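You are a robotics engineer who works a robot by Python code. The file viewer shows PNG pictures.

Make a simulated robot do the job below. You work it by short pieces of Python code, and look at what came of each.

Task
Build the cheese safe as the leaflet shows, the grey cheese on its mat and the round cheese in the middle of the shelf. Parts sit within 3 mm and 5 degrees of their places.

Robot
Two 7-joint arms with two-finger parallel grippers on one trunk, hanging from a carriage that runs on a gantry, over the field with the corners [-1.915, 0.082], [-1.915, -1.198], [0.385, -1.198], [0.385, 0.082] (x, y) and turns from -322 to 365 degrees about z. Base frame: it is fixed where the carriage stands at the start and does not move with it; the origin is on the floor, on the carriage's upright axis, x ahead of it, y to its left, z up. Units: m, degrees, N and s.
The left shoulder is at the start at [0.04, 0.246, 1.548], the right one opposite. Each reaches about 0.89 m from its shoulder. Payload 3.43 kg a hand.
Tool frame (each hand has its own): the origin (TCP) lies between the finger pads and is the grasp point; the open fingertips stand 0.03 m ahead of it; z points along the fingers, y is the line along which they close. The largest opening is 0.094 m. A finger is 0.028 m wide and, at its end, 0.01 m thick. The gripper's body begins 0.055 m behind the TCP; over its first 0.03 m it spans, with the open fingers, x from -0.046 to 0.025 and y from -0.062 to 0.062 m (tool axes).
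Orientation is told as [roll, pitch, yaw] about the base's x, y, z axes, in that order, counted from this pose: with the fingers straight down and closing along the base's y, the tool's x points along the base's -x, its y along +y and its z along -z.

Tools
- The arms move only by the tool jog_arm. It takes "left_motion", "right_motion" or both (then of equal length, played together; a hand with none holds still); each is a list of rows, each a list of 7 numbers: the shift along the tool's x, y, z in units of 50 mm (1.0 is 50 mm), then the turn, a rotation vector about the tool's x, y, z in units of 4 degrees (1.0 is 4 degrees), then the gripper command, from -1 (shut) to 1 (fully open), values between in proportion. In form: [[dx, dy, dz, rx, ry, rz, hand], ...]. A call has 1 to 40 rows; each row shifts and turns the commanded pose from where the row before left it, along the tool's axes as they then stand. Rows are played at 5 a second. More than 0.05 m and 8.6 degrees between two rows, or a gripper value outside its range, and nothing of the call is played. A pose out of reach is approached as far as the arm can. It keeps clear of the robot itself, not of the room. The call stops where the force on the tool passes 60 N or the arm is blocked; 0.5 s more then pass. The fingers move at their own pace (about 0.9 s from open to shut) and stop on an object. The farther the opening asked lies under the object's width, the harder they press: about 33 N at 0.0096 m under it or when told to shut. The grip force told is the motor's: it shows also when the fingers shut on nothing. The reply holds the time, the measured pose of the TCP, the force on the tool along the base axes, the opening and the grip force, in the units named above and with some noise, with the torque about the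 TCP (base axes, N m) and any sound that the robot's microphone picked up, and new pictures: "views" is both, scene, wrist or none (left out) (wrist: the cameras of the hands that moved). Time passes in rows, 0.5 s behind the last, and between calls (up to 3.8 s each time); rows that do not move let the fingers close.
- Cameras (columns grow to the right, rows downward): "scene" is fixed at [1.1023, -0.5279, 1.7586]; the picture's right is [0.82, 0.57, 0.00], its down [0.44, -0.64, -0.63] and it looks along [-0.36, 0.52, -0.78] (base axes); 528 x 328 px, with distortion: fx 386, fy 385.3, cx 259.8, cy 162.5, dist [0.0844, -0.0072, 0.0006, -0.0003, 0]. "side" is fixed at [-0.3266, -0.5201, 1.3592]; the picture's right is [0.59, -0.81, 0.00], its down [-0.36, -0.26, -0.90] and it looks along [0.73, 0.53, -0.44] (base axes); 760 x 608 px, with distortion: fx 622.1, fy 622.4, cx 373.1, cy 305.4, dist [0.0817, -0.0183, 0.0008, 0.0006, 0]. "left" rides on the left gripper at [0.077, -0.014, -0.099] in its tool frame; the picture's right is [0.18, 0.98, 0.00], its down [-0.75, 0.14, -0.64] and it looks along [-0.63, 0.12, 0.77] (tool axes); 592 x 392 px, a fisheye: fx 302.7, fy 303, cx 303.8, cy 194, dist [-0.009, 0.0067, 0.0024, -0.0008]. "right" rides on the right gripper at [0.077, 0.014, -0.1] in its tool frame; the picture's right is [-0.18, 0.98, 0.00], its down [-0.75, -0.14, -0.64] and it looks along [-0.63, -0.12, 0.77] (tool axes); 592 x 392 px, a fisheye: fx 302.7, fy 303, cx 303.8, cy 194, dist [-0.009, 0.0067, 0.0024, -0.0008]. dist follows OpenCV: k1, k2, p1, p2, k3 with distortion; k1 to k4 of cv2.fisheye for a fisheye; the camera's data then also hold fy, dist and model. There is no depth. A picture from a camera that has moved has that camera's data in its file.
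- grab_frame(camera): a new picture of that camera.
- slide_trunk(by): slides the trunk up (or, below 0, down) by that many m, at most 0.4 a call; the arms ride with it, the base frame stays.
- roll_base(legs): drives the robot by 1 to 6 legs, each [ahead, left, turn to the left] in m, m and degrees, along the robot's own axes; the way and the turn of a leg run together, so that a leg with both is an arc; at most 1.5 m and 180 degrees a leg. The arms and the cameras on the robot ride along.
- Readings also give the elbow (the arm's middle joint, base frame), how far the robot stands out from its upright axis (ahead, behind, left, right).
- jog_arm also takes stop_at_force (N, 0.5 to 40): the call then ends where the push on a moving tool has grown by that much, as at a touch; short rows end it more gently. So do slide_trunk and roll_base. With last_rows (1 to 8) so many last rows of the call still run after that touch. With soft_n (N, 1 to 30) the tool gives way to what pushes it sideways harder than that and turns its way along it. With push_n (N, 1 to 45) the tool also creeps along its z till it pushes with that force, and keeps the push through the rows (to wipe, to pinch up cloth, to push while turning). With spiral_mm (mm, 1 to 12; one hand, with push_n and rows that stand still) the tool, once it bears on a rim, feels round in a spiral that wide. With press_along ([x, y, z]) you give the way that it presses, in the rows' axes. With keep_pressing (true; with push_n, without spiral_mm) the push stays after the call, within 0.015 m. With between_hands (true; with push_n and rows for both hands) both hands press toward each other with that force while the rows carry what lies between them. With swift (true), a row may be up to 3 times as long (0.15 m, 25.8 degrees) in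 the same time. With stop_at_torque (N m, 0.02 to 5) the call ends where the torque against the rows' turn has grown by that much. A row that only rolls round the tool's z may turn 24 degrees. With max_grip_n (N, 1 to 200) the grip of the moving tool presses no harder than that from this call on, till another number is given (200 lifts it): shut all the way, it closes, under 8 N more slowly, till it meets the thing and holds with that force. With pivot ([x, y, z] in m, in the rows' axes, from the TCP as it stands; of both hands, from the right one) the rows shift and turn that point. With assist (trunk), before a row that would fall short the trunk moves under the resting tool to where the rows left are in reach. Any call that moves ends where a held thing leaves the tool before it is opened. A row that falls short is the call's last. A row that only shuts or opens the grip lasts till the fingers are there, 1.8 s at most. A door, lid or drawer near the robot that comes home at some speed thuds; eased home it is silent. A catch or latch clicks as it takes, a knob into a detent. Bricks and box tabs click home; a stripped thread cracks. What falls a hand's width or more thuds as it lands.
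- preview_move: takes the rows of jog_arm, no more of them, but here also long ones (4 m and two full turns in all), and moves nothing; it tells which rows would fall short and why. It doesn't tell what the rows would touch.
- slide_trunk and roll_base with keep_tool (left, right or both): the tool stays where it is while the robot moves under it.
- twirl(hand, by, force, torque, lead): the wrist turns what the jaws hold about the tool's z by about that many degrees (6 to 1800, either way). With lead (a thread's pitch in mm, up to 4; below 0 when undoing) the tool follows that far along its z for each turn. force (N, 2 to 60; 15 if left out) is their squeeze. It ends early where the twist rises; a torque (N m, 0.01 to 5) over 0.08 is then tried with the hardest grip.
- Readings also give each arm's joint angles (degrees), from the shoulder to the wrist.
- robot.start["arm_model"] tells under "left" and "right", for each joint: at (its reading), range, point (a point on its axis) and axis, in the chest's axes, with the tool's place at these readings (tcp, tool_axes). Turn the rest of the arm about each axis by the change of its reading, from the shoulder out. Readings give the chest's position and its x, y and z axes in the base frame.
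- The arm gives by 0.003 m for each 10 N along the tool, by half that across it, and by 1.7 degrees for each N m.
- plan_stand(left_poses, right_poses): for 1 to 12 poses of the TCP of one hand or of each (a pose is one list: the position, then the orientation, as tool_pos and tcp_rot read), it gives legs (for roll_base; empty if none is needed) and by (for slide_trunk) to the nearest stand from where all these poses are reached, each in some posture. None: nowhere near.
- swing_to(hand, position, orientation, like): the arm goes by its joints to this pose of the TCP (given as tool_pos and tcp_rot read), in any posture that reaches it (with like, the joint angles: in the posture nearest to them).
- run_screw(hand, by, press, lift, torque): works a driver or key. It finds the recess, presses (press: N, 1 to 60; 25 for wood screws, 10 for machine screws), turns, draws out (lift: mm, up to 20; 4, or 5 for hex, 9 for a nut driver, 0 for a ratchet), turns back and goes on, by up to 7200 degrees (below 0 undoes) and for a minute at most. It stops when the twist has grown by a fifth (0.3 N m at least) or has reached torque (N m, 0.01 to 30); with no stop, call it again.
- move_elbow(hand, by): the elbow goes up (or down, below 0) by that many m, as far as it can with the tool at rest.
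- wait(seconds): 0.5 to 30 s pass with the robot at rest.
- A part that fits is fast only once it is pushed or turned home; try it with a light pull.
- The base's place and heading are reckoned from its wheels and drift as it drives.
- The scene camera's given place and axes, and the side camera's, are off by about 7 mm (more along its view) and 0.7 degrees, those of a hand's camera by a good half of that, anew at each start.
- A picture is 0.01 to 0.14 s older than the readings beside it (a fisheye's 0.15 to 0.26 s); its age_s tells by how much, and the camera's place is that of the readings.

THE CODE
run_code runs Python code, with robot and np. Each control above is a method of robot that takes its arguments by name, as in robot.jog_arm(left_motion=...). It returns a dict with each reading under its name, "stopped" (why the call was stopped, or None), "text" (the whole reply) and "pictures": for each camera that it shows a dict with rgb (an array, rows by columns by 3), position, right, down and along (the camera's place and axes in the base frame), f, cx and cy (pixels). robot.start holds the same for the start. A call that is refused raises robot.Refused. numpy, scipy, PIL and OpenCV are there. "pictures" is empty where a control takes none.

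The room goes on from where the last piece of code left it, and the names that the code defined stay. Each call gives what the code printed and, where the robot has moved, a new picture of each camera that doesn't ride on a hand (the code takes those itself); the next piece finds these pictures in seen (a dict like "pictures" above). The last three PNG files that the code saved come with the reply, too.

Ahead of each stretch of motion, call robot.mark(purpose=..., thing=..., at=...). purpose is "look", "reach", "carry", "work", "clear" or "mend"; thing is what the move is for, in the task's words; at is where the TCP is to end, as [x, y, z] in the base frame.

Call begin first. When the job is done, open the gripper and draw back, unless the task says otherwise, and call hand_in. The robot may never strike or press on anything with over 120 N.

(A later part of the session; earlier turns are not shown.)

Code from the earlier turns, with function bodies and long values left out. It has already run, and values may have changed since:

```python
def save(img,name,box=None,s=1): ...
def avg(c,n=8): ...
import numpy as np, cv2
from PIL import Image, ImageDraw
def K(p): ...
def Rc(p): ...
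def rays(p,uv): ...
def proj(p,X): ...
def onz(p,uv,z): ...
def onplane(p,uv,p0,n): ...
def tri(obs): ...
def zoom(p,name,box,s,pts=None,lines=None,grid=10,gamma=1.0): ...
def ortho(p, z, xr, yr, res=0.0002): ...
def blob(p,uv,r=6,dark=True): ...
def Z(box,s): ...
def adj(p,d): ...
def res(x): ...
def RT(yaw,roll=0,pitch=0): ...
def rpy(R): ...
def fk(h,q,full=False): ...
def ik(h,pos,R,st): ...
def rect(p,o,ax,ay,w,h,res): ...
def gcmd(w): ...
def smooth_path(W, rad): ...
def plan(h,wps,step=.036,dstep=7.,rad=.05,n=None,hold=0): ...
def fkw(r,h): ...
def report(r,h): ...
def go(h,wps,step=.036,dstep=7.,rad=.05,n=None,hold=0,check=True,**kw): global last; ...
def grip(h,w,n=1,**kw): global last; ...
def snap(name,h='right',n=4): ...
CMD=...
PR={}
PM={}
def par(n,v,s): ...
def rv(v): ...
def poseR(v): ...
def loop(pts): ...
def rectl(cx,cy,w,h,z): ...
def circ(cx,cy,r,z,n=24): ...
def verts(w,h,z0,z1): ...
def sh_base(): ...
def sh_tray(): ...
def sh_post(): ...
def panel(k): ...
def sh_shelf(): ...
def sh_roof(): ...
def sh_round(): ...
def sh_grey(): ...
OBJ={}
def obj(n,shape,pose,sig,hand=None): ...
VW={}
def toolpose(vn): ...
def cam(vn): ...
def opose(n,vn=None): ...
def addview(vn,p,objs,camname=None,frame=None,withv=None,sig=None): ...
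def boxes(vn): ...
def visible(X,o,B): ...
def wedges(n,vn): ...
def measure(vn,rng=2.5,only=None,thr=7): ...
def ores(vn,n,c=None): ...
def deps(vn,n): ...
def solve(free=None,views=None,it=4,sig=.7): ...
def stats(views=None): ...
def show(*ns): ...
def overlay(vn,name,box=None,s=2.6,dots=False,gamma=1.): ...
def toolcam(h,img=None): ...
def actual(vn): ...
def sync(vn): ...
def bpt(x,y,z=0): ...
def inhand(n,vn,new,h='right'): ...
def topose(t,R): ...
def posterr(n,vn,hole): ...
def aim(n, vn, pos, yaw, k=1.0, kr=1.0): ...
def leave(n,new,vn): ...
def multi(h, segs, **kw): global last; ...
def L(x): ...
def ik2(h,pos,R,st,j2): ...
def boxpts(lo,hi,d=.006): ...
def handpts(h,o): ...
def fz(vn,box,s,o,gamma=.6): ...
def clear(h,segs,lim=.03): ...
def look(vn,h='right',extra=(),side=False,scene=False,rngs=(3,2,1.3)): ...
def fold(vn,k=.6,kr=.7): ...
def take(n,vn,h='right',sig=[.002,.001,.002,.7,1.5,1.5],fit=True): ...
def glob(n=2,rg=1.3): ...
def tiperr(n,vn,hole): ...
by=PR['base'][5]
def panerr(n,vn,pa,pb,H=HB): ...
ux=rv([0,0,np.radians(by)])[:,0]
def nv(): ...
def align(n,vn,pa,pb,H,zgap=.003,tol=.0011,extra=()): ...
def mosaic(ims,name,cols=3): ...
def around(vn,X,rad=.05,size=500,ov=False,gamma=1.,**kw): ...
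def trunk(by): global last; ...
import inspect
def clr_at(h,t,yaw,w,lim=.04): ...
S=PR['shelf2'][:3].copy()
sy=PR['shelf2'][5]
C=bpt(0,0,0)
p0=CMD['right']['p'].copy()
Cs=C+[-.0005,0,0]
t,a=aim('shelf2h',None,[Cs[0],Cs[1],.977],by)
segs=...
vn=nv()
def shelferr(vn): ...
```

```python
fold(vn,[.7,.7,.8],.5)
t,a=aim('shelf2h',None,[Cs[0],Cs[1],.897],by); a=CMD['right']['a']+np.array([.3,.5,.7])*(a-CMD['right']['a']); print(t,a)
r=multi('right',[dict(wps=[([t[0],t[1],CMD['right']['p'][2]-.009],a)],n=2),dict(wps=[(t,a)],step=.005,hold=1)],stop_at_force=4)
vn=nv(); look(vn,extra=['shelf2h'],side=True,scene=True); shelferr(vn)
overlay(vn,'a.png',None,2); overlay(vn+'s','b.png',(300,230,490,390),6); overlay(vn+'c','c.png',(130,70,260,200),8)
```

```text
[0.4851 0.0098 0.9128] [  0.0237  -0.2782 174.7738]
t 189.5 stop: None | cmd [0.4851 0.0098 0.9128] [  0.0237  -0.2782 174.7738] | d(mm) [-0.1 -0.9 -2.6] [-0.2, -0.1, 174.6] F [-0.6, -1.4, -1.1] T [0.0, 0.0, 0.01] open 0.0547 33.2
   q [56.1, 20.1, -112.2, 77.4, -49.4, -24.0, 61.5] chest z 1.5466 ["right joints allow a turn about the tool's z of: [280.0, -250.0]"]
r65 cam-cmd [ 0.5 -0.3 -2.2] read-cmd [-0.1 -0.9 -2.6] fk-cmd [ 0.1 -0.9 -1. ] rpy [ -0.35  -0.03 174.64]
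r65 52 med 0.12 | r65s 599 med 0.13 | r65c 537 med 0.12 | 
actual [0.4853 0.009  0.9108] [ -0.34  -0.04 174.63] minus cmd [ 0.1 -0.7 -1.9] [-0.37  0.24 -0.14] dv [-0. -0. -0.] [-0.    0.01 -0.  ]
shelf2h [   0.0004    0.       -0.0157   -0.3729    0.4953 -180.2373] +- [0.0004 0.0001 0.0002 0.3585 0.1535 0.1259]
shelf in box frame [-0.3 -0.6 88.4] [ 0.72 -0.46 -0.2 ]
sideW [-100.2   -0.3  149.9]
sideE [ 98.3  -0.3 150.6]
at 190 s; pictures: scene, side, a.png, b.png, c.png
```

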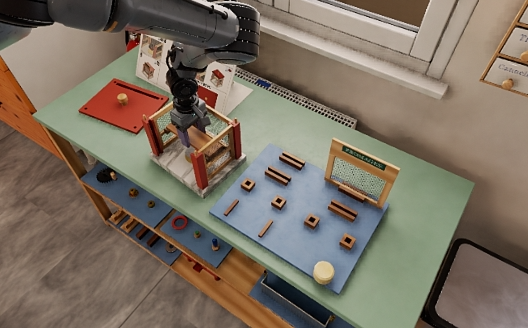

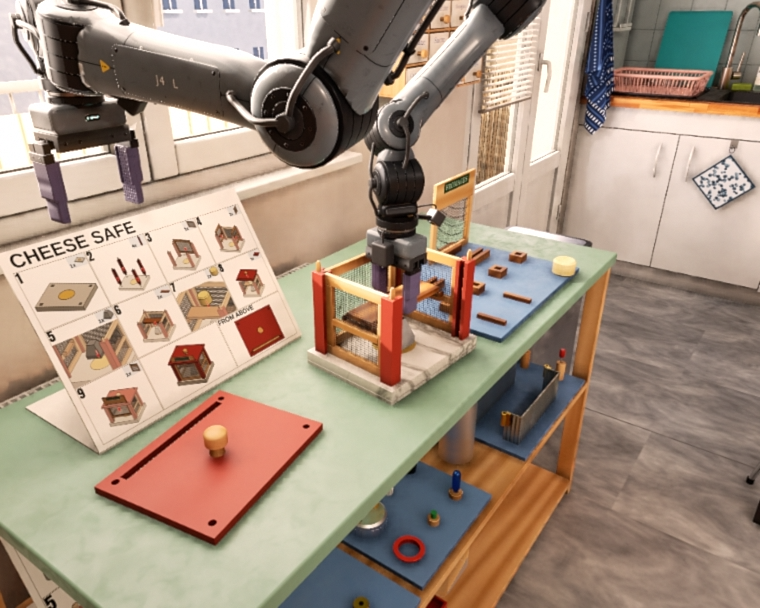

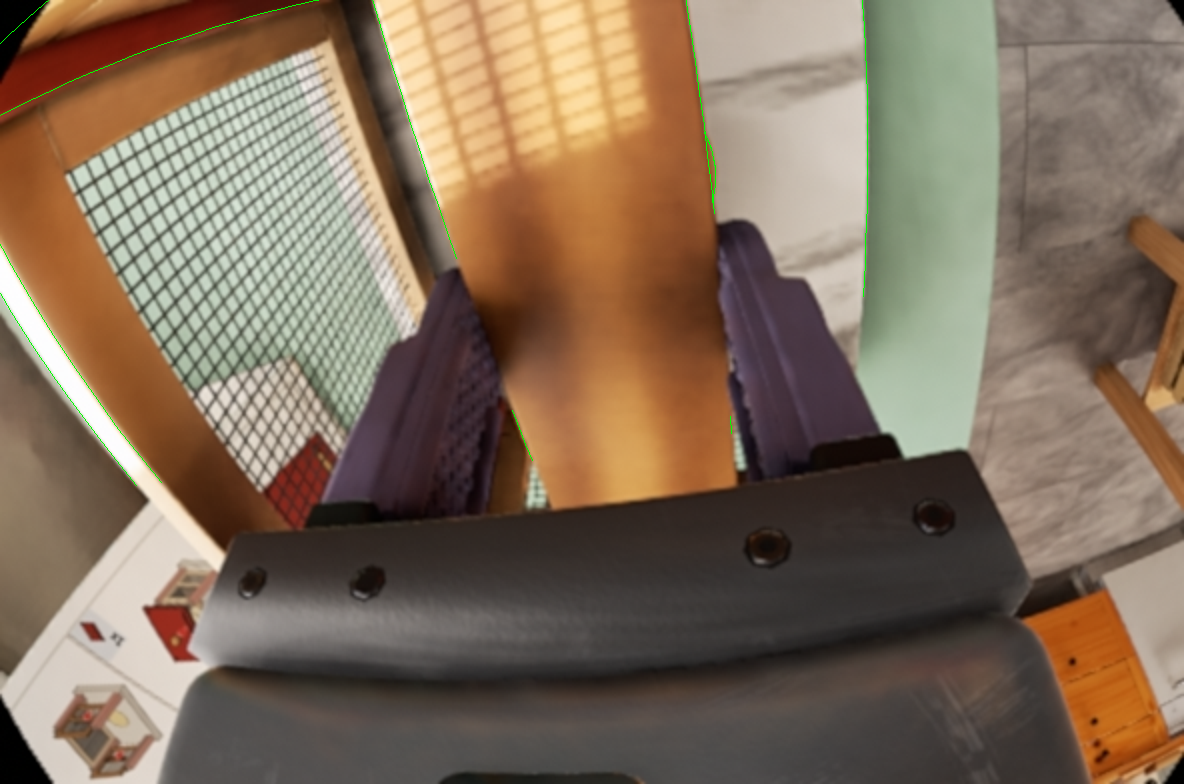

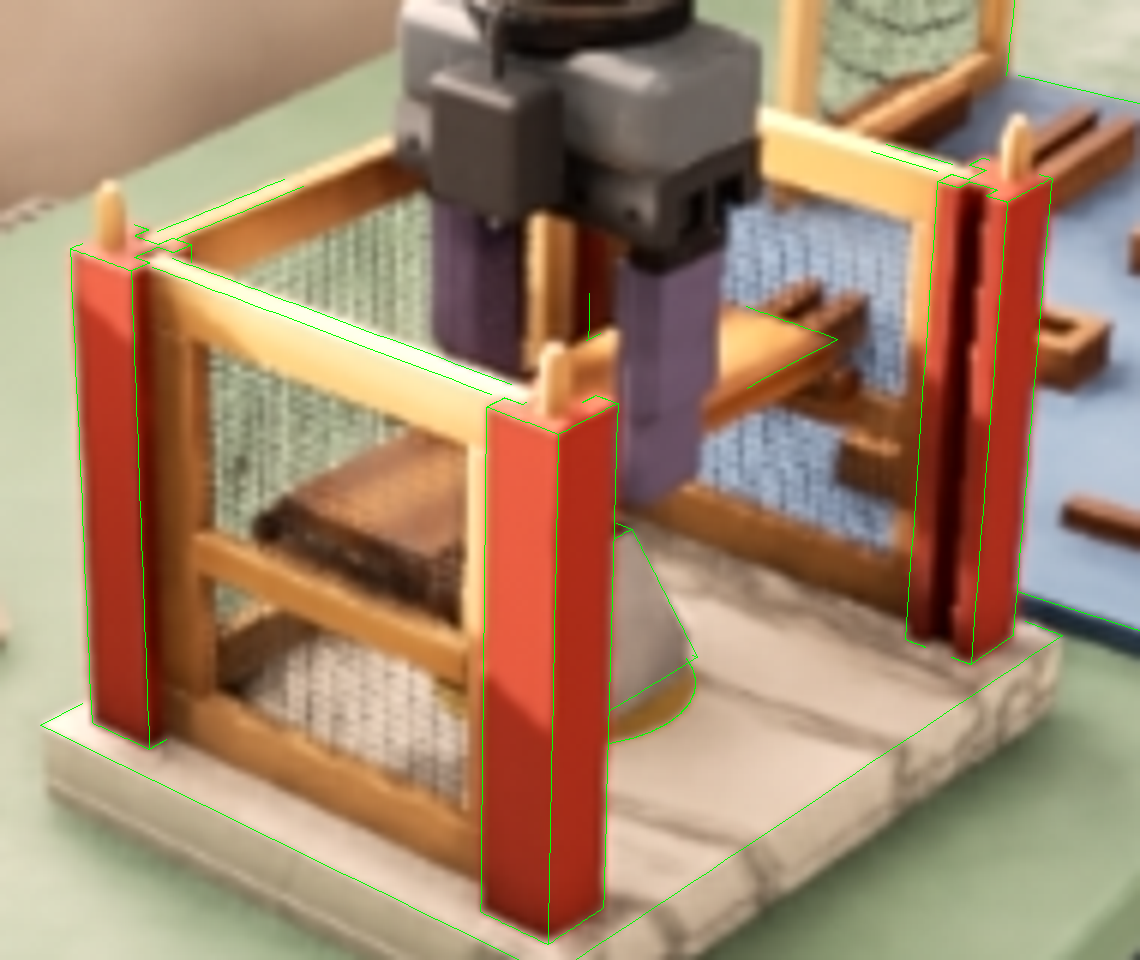

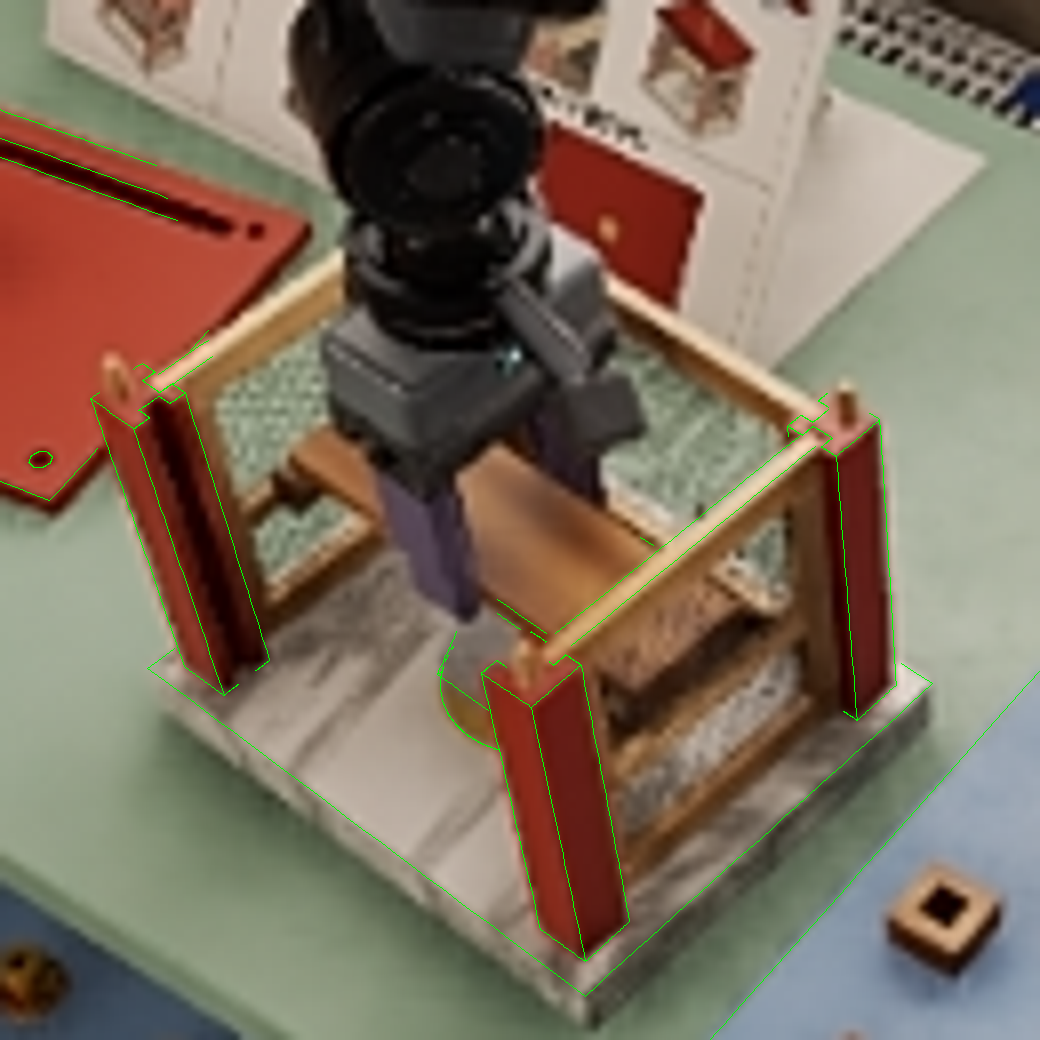

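```python
fold(vn,[.5,.6,.8],.0)
t,_=aim('shelf2h',None,[C[0],C[1],.880],by)
r=multi('right',[dict(wps=[(t,)],step=.0025)],stop_at_force=3.5)
vn=nv(); look(vn,extra=['shelf2h'],side=True,scene=True); shelferr(vn)
overlay(vn,'a.png',None,2); overlay(vn+'s','b.png',(300,230,490,390),6); overlay(vn+'c','c.png',(130,70,260,200),8)
```

```text
t 191.3 stop: stopped in row 6 (right hand): the force on the tool changed by as much as was asked; the commanded pose now lies on the row's line, as far along as the tool got | cmd [0.4858 0.0099 0.8957] [  0.0237  -0.2782 174.7738] | d(mm) [-0.4  0.2  9.6] [-0.2, -0.1, 174.6] F [-0.4, 1.2, 1.4] T [-0.01, 0.0, -0.02] open 0.0547 32.9
   q [55.4, 19.6, -112.3, 75.8, -48.6, -23.7, 60.6] chest z 1.5466 ["right joints allow a turn about the tool's z of: [270.0, -250.0]", "stopped in row 6 (right hand): the force on the tool changed by as much as was asked; the commanded pose now lies on the row's line, as far along as the tool got"]
r66 cam-cmd [-0.6 -0.9  8.5] read-cmd [-0.4  0.2  9.6] fk-cmd [ 0.1 -0.2  9.1] rpy [ -0.09   0.02 174.65]
r66 50 med 0.13 | r66s 594 med 0.12 | r66c 537 med 0.12 | 
actual [0.4855 0.0096 0.9039] [ -0.09   0.01 174.64] minus cmd [-0.2 -0.3  8.2] [-0.11  0.29 -0.13] dv [ 0.1  0.  -0.9] [-0.    0.01 -0.  ]
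shelf2h [   0.0004    0.0001   -0.0155   -0.3785    0.485  -180.1992] +- [0.0004 0.0001 0.0002 0.3299 0.1407 0.1008]
shelf in box frame [-0.1 -0.2 81.6] [ 0.46 -0.49 -0.15]
sideW [-100.2   -0.3  149.9]
sideE [ 98.3  -0.3 150.6]
at 191 s; pictures: scene, side, a.png, b.png, c.png
```

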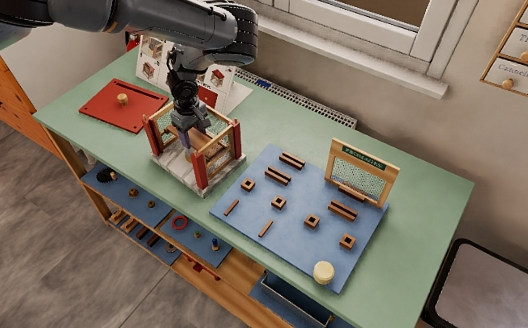

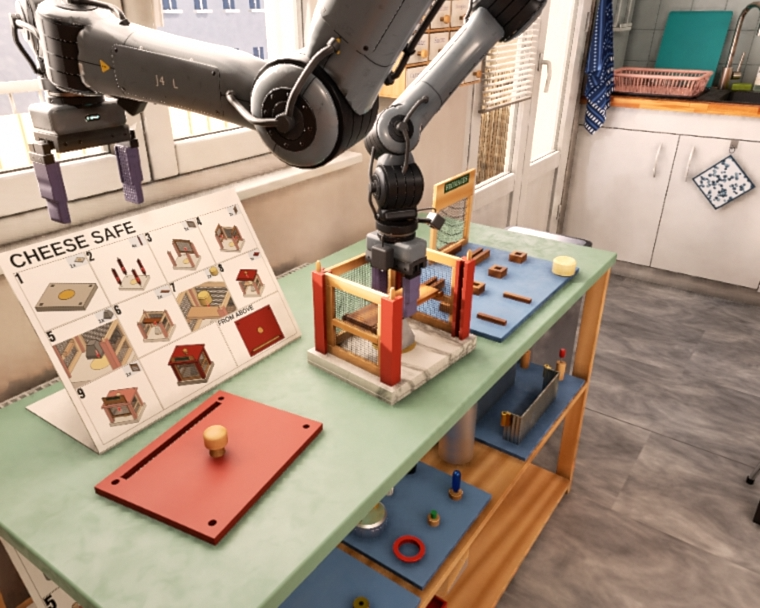

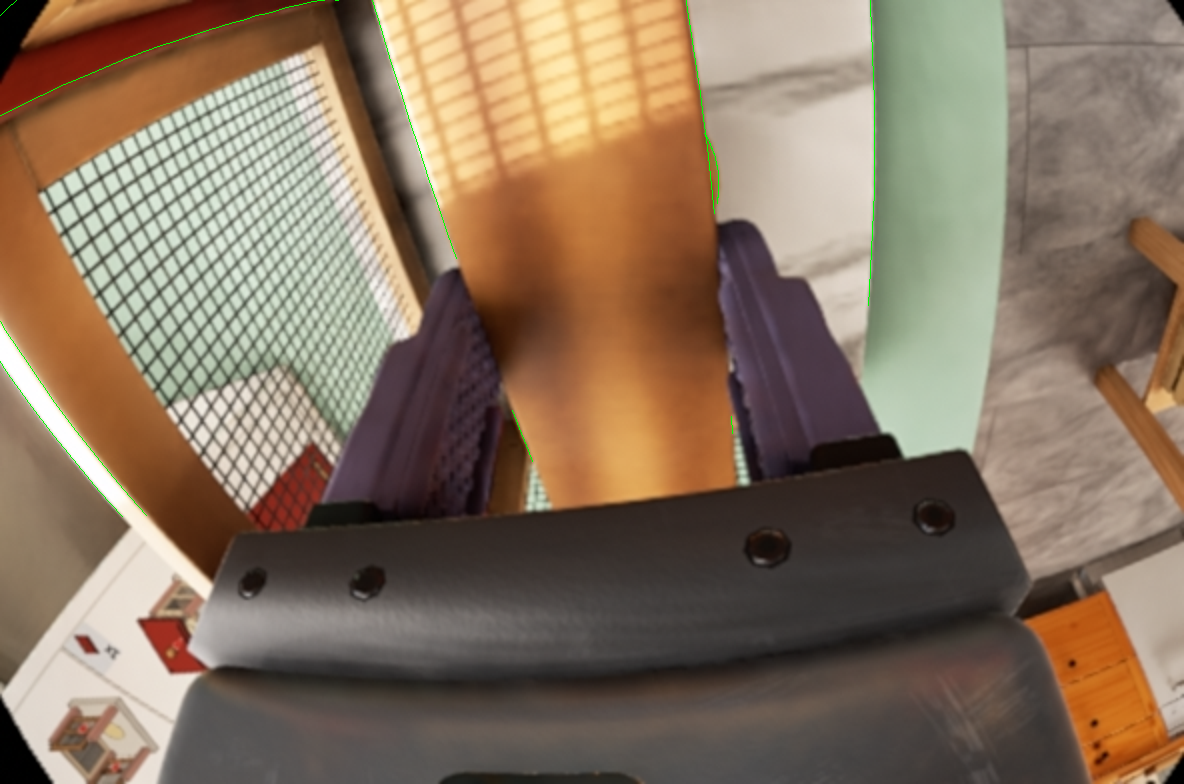

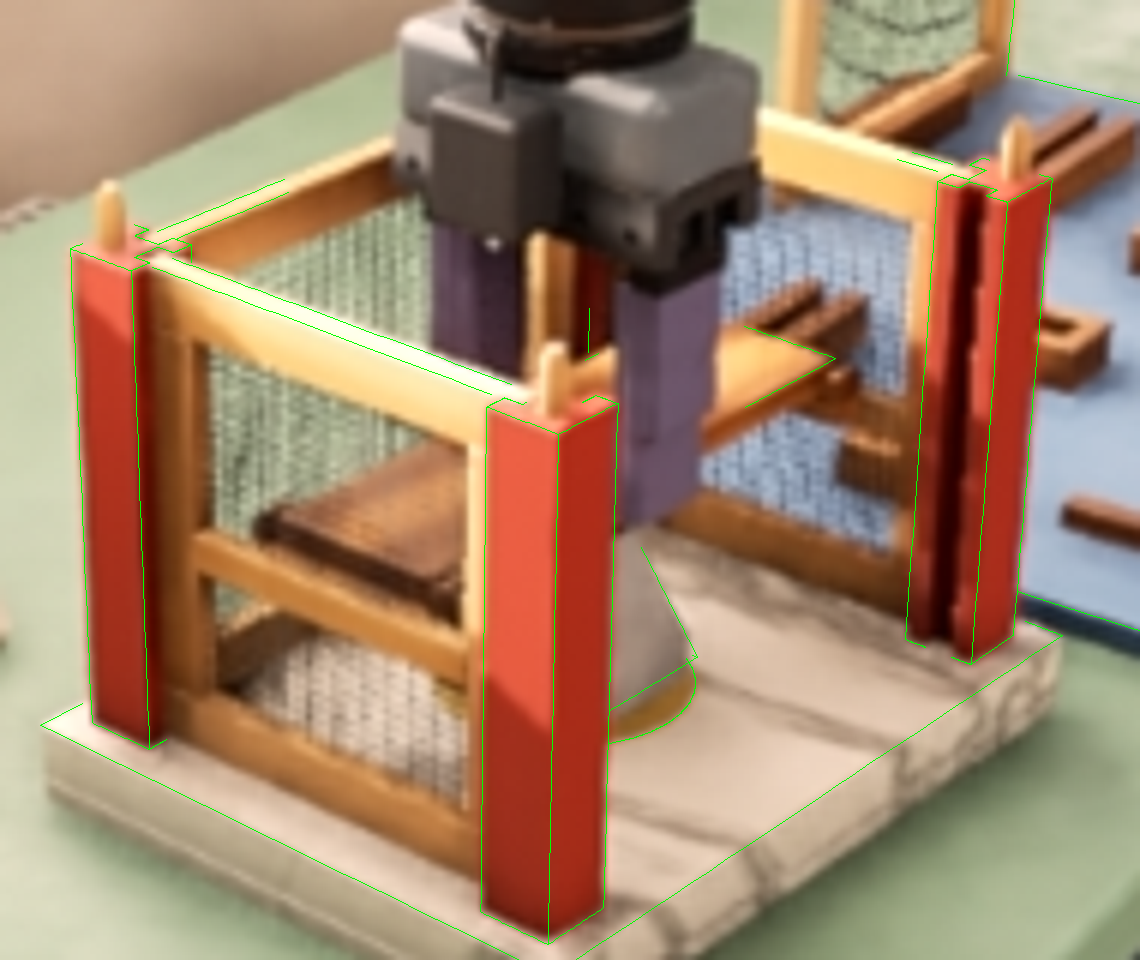

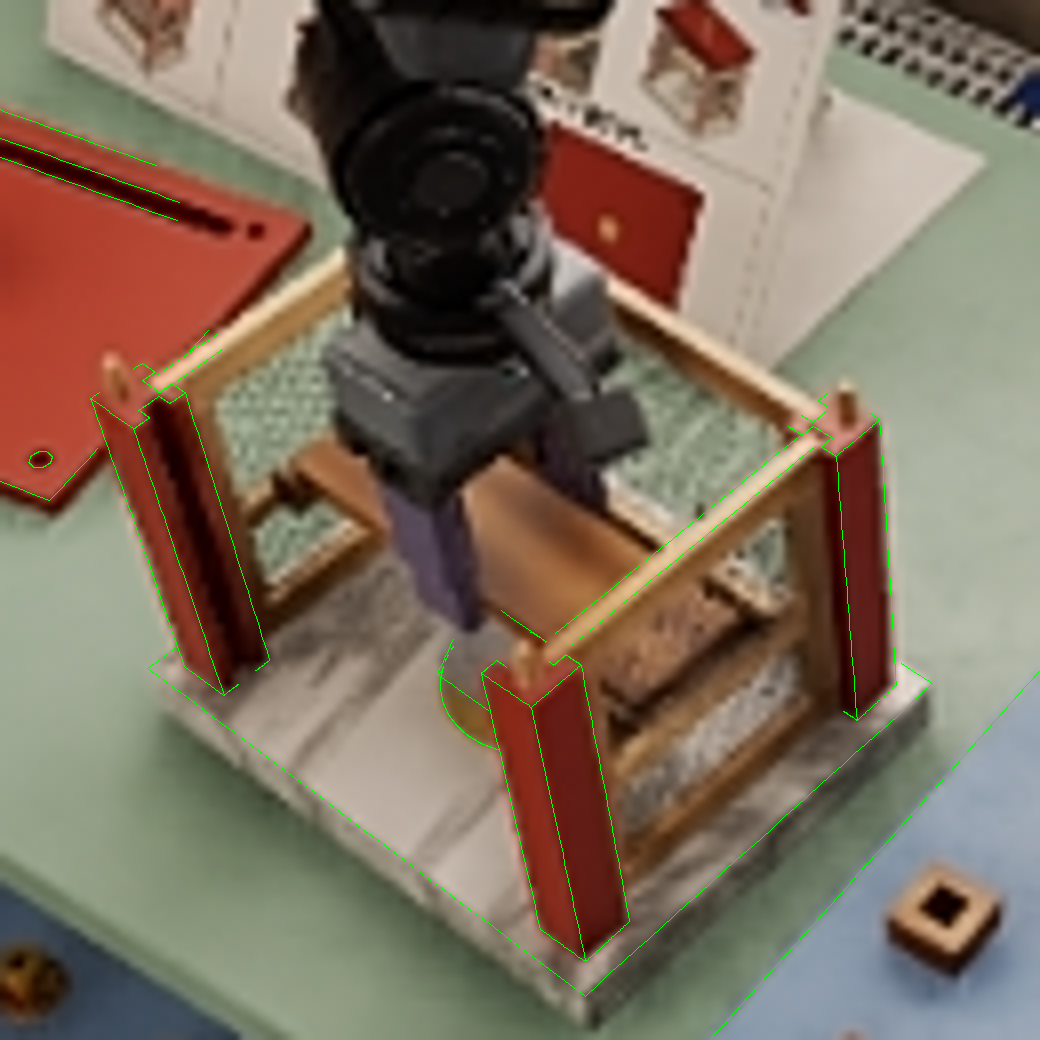

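```python
print(VW['r59'].keys(), VW['r59']['p'].keys())
r=robot.wait(seconds=.6); print(r['right_mean force'], r['right_wrist_torque'], r['right_tool_pos'])
```

```text
dict_keys(['p', 'cam', 'objs', 'frame', 'obs', 'pts', 'R0', 't0', 'open', 'sp']) dict_keys(['position', 'right', 'down', 'along', 'f', 'cx', 'cy', 'fy', 'dist', 'model', 'age_s', 'rgb', 'hand', 'Rt', 'tcam', 'tread', 'tcmd', 'tfk', 'acmd', 'read'])
[-0.13, 0.38, 0.28] [-0.01, 0.01, 0.0] [0.4854, 0.0101, 0.9053]
at 192 s; pictures: scene, side
```

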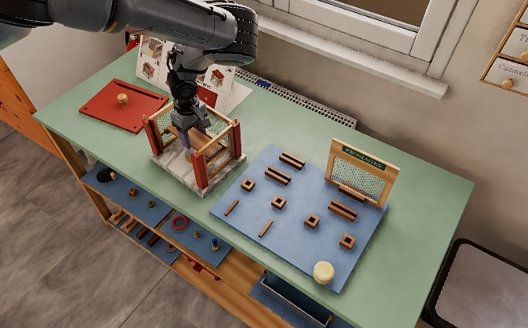

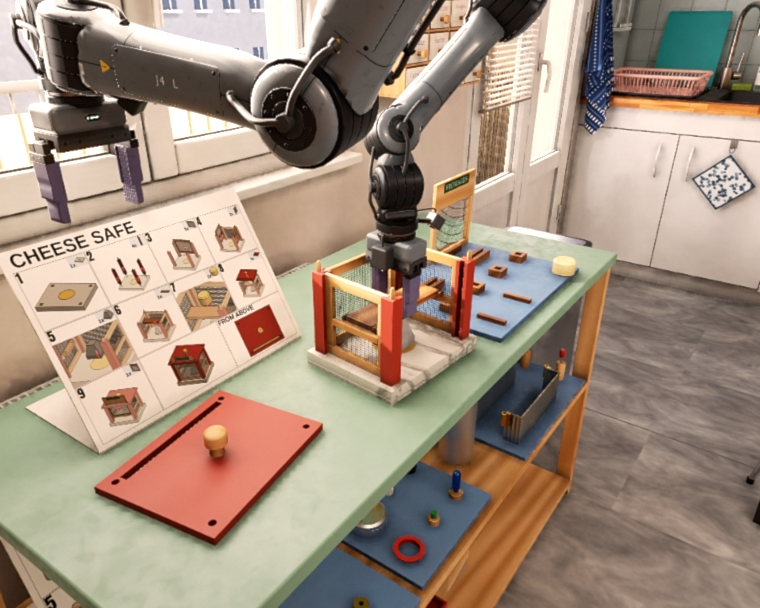

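```python
from PIL import ImageDraw
uy=np.cross([0,0,1],ux)
def ledgeview(v,x):
    o=bpt(x,-.055,.095); im=Image.fromarray(rect(cam(v),o,uy,[0,0,-1],.11,.05,.0002)); d=ImageDraw.Draw(im)
    for z in range(50,95,10): yy=(95-z)*5; d.line([(0,yy),(30,yy)],fill=(0,255,0)); d.line([(260,yy),(290,yy)],fill=(0,255,0)); d.text((32,yy-5),str(z),fill=(0,0,255))
    for y in range(-50,55,10): xx=(y+55)*5; d.line([(xx,0),(xx,20)],fill=(0,255,0)); d.text((xx-8,22),str(y),fill=(0,0,255))
    d.text((100,235),v+' x=%g'%x,fill=(0,0,255))
    return im
mosaic([ledgeview(v,x) for v in('r56','r60','r59','r61s') for x in(-.084,.084)],'a.png',2)
```

```text
at 192 s; pictures: a.png
```

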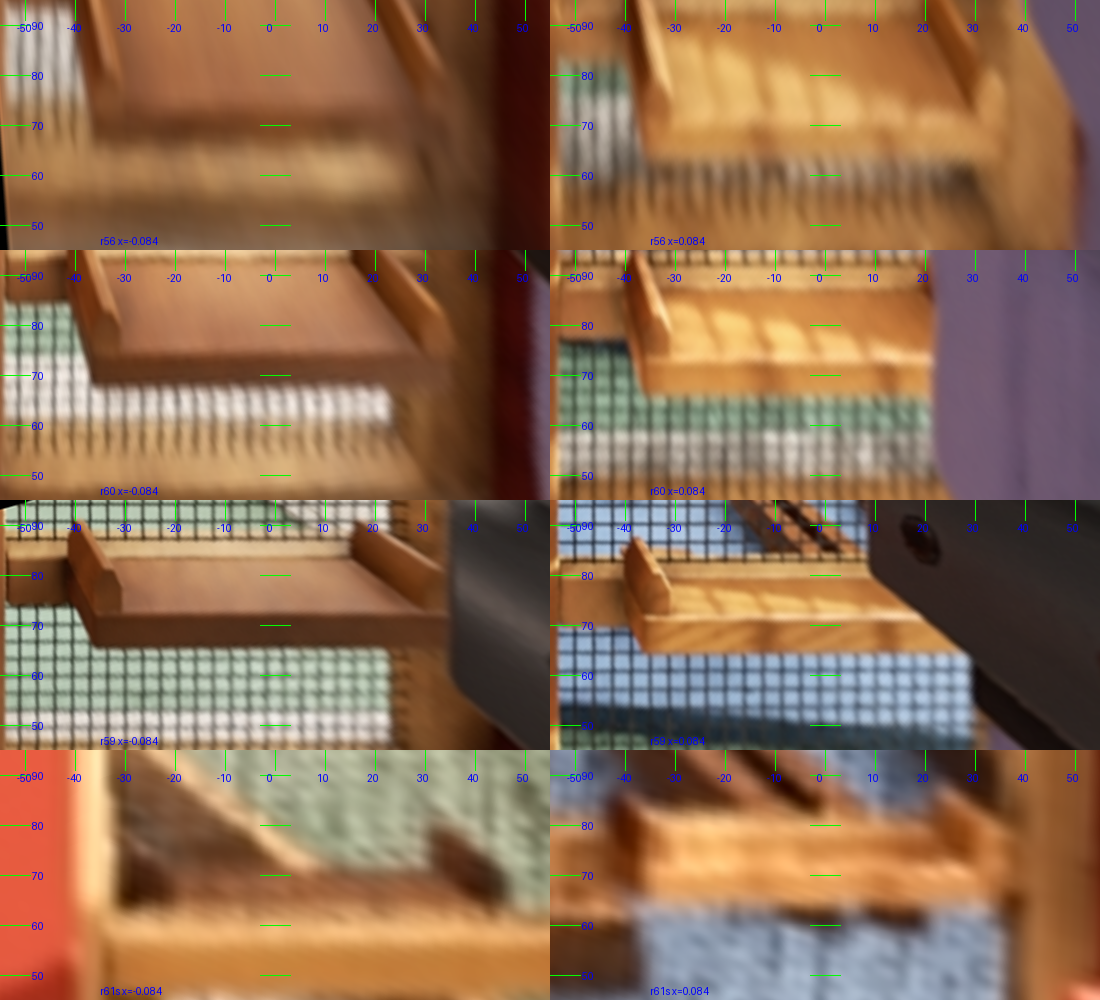

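```python
fold(vn,[.3,.3,1.],.3)
leave('shelf2h','shelfP',vn)
p0=CMD['right']['p'].copy()
robot.mark(purpose='clear',thing='shelf',at=L(p0+[0,0,.06]))
grip('right',.07,1)
multi('right',[dict(wps=[(p0+[0,0,.06],None,.072)],n=3)])
vn=nv(); look(vn,extra=['shelfP'],side=True,scene=True)
Rb=rv([0,0,np.radians(by)])
def inbox(n,vn=None):
    tt,R=opose(n,vn); print(n,'in box frame',(Rb.T@(tt-C)*1000).round(1), topose(tt,Rb.T@R)[3:].round(2))
inbox('shelfP')
Rc=PR['round'][:3].copy(); print(Rc)
def prev(h,segs):
    keep=dict(CMD[h]); rows=[]
    try:
        for s in segs:
            rr,E=plan(h,**s); rows+=rr; CMD[h]={'p':E[:3].copy(),'a':E[3:6].copy(),'g':float(E[6])}
    finally: CMD[h]=keep
    t=robot.preview_move(**{h+'_motion':rows})['text']; print(len(rows),t); return t
segs=[dict(wps=[([p0[0],p0[1],1.045],None,.075),([.68,-.035,1.04],None,.075),([Rc[0],Rc[1],.93],[0,0,175],.075),([Rc[0],Rc[1],.895],None,.075)],step=.034,rad=.04,hold=2)]
clear('right',segs); prev('right',segs); prev('right',segs+[dict(wps=[([Rc[0],Rc[1],.831],)],step=.02)])
overlay(vn,'a.png',None,2); overlay(vn+'s','b.png',(300,230,490,390),6); overlay(vn+'c','c.png',(130,70,260,200),8)
```

```text
t 192.4 stop: None | cmd [0.4857 0.0098 0.9039] [ -0.0089  -0.1921 174.734 ] | d(mm) [-0.2  0.5  1.4] [0.1, -0.3, 174.6] F [-0.2, -0.8, 0.7] T [-0.03, -0.01, -0.02] open 0.0701 0.2
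   q [55.4, 19.8, -112.2, 75.7, -48.5, -23.1, 60.3] chest z 1.5466 ['left_mean force: [0.01, -0.1, -0.03]', 'right_mean force: [0.28, 0.17, 0.76]', "right joints allow a turn about the tool's z of: [270.0, -250.0]"]
t 193.6 stop: None | cmd [0.4857 0.0098 0.9639] [ -0.0089  -0.1921 174.734 ] | d(mm) [2.1 0.1 0.5] [-0.1, -0.4, 174.7] F [0.0, -0.1, -0.4] T [0.03, -0.03, -0.03] open 0.0731 0.1
   q [60.0, 24.9, -108.7, 88.0, -56.2, -25.8, 66.3] chest z 1.5466 ["right joints allow a turn about the tool's z of: [300.0, -260.0]"]
r67 cam-cmd [ 1.8  0.7 -1. ] read-cmd [2.1 0.1 0.5] fk-cmd [2.6 0.2 0.8] rpy [ -0.18  -0.47 174.58]
r67 156 med 0.24 | r67s 636 med 0.13 | r67c 573 med 0.12 | 
actual [0.4882 0.0106 0.9644] [ -0.16  -0.45 174.6 ] minus cmd [2.5 0.8 0.5] [-0.15 -0.26 -0.13] dv [0.3 0.5 0.4] [-0.03 -0.02  0.02]
shelfP [ 0.4863  0.0093  0.8889  0.553  -0.1226 -5.3459] +- [0.0008 0.0002 0.0003 0.4769 0.3941 0.1307]
shelfP in box frame [ 1.1 -0.3 82.2] [ 0.56 -0.07  0.06]
[ 1.0044 -0.1084  0.822 ]
rows 23 clearances: hand-backP 21mm@0.5
23 every row is in reach
29 every row is in reach
Traceback (most recent call last):
  File "code89", line 22, in <module>
    overlay(vn,'a.png',None,2); overlay(vn+'s','b.png',(300,230,490,390),6); overlay(vn+'c','c.png',(130,70,260,200),8)
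    ~~~~~~~^^^^^^^^^^^^^^^^^^^
TypeError: 'numpy.ndarray' object is not callable
at 194 s; pictures: scene, side
```

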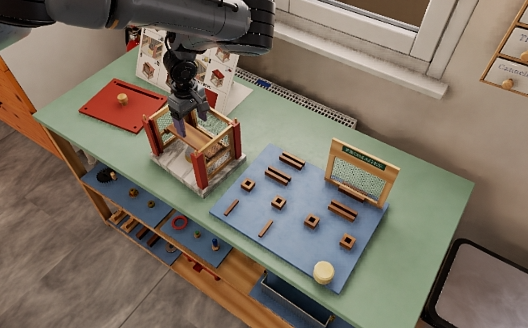

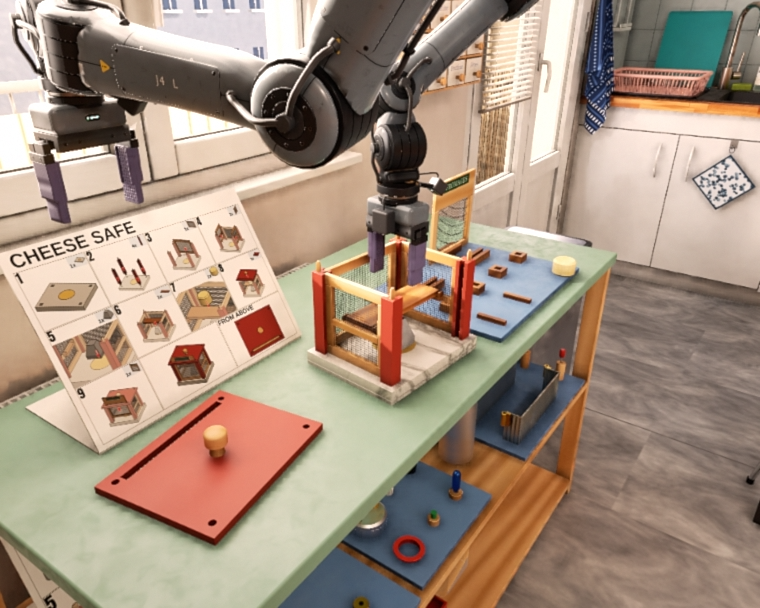

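```python
print(type(overlay))
import types
def names(co):
    s=set(co.co_names)
    for c in co.co_consts:
        if isinstance(c,types.CodeType): s|=names(c)
    return s
for k,f in list(globals().items()):
    if isinstance(f,types.FunctionType):
        n=names(f.__code__)&{'Rc','Rb','S','C','Cs','uy','sy','hp','m','c','R','tt','zz','prev','inbox','f','t','a','r','z'}
        if n: print(k,n)
```

```text
<class 'function'>
rays {'Rc'}
proj {'Rc'}
adj {'Rc'}
snap {'Rc'}
cam {'Rc'}
addview {'Rc'}
shelferr {'C'}
ledgeview {'uy'}
inbox {'Rb', 'C'}
at 194 s; pictures: none, as the robot has not moved
```

```python
RND=Rc.copy()
def Rc(p): return np.array([p['right'],p['down'],p['along']],float).T
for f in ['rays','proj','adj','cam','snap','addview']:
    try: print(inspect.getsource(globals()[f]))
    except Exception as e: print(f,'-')
stats([vn,vn+'s',vn+'c'])
overlay(vn,'a.png',None,2); overlay(vn+'s','b.png',(300,230,490,390),6); overlay(vn+'c','c.png',(130,70,260,200),8)
```

```text
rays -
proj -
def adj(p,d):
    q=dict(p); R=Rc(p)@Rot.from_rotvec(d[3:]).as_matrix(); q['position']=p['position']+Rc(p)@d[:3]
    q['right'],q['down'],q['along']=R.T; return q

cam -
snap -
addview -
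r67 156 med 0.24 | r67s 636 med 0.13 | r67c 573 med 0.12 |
at 194 s; pictures: a.png, b.png, c.png
```

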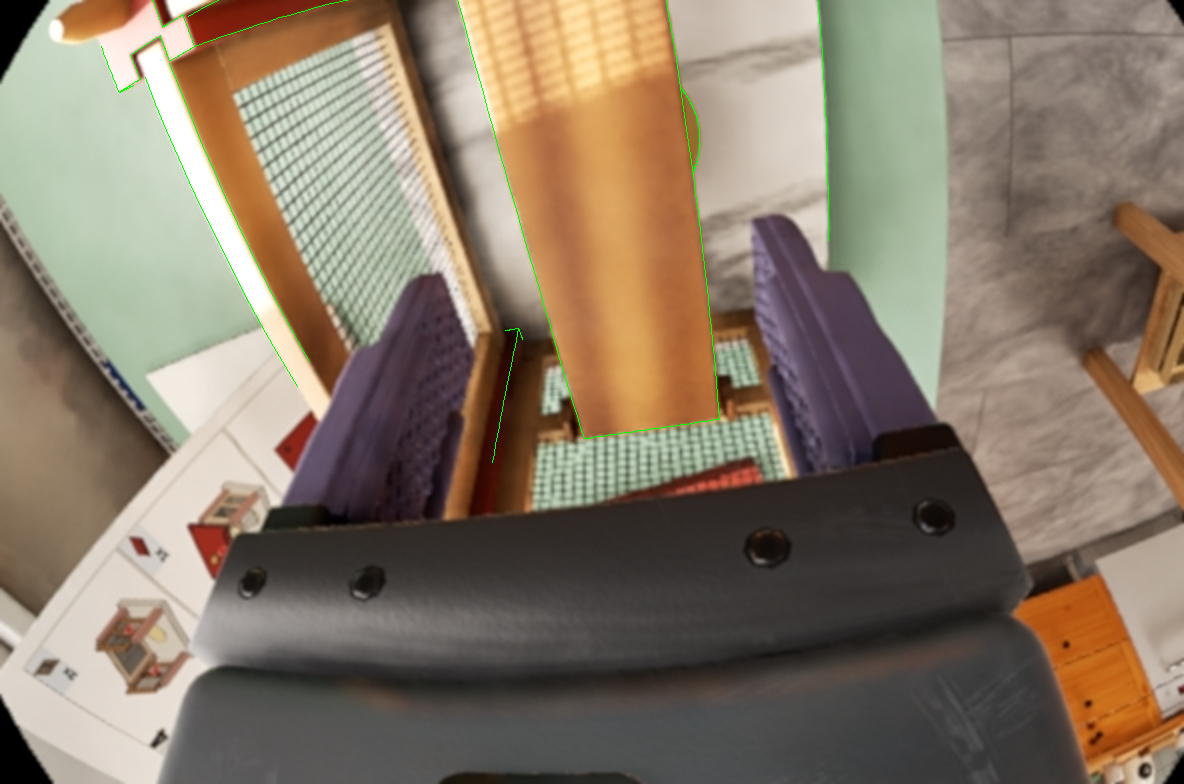

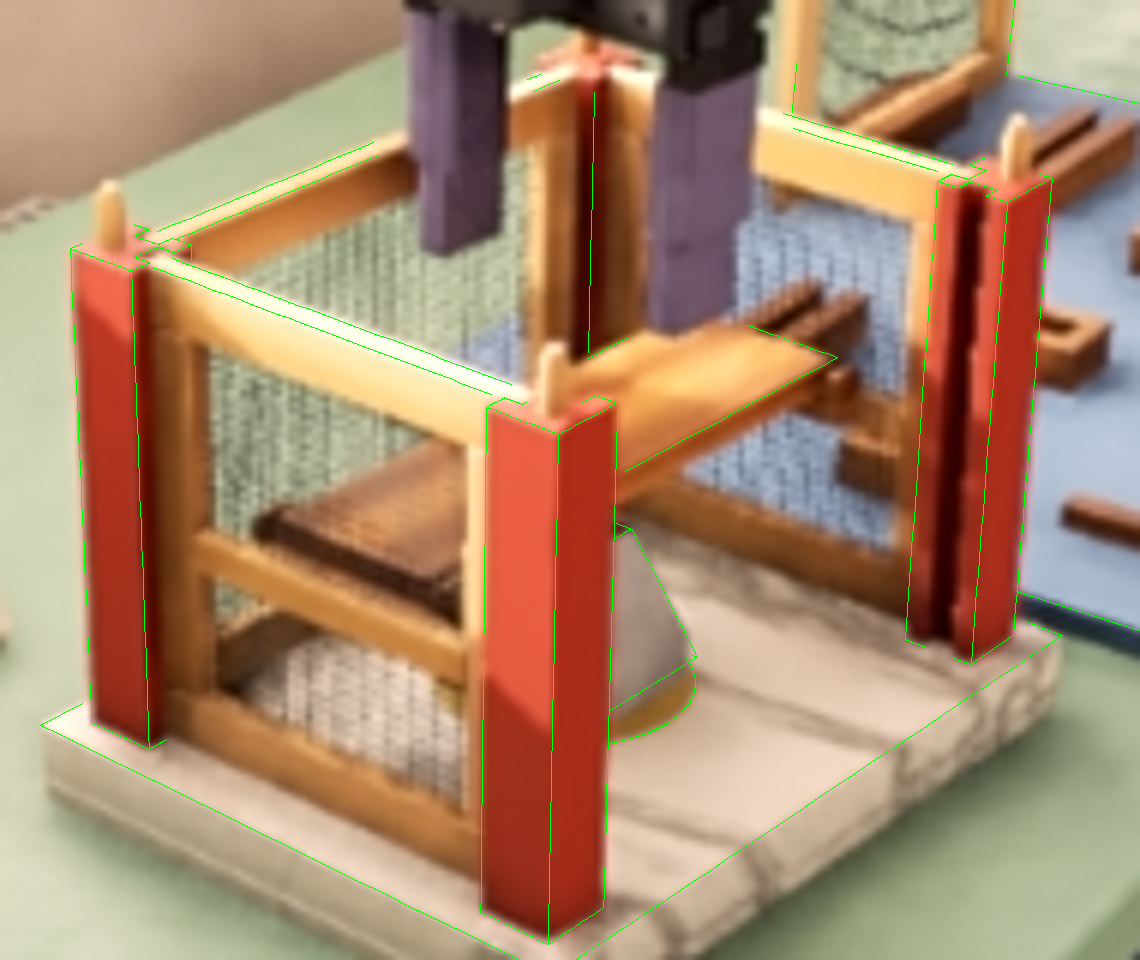

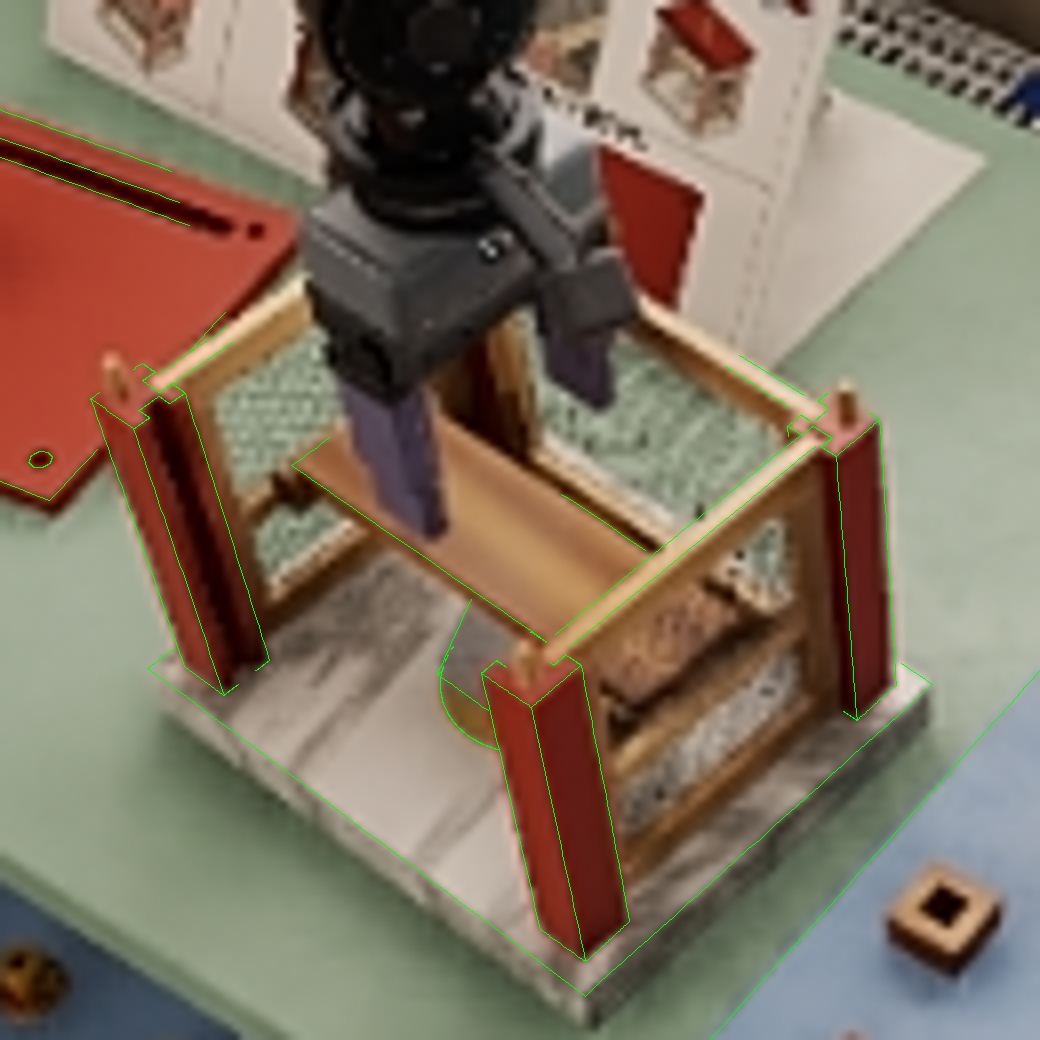

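```python
fold(vn,.3,.3)
segs=[dict(wps=[([p0[0]+.002,p0[1],1.045],None,.075),([.68,-.035,1.04],None,.075),([RND[0],RND[1],.93],[0,0,175],.075),([RND[0],RND[1],.89],None,.075)],step=.034,rad=.04,hold=2)]
robot.mark(purpose='reach',thing='round cheese',at=L([RND[0],RND[1],.831]))
multi('right',segs)
vn=nv(); look(vn,extra=['round','shelfP'],side=True,scene=True); inbox('shelfP')
overlay(vn,'a.png',None,2); overlay(vn+'s','b.png',(300,200,600,390),4); overlay(vn+'c','c.png',(130,70,260,200),8)
```

```text
t 198.5 stop: None | cmd [ 1.0044 -0.1084  0.89  ] [  0.   0. 175.] | d(mm) [-2.6  0.3 -2.2] [0.1, 0.1, 175.0] F [-0.2, -0.2, 0.0] T [0.01, 0.01, 0.01] open 0.0759 0.1
   q [44.2, 65.1, -120.8, 59.8, -15.9, 11.5, 15.8] chest z 1.5459 ['left_mean force: [0.21, -0.31, 0.17]', 'right_mean force: [-0.09, -0.04, 0.01]', "right joints allow a turn about the tool's z of: [360.0, -200.0]"]
r68 cam-cmd [-3.1 -0.8 -1.6] read-cmd [-2.6  0.3 -2.2] fk-cmd [-3.2 -0.3 -2.3] rpy [  0.11   0.03 175.22]
r68 63 med 0.24 | r68s 751 med 0.15 | r68c 597 med 0.11 | 
actual [ 1.0025 -0.1081  0.8883] [  0.09   0.05 175.19] minus cmd [-1.9  0.2 -1.7] [0.09 0.05 0.19] dv [1.1 0.5 0.3] [ 0.01 -0.03 -0.03]
round [ 1.0042 -0.1085  0.8221  0.      0.      0.    ] +- [0.0001 0.0001 0.0001 0.     0.     0.    ]
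shelfP [ 0.4863  0.0094  0.8888  0.318   0.013  -5.3126] +- [0.0007 0.0001 0.0002 0.3883 0.3168 0.1216]
shelfP in box frame [ 1.1 -0.3 82.1] [0.32 0.04 0.09]
at 198 s; pictures: scene, side, a.png, b.png, c.png
```

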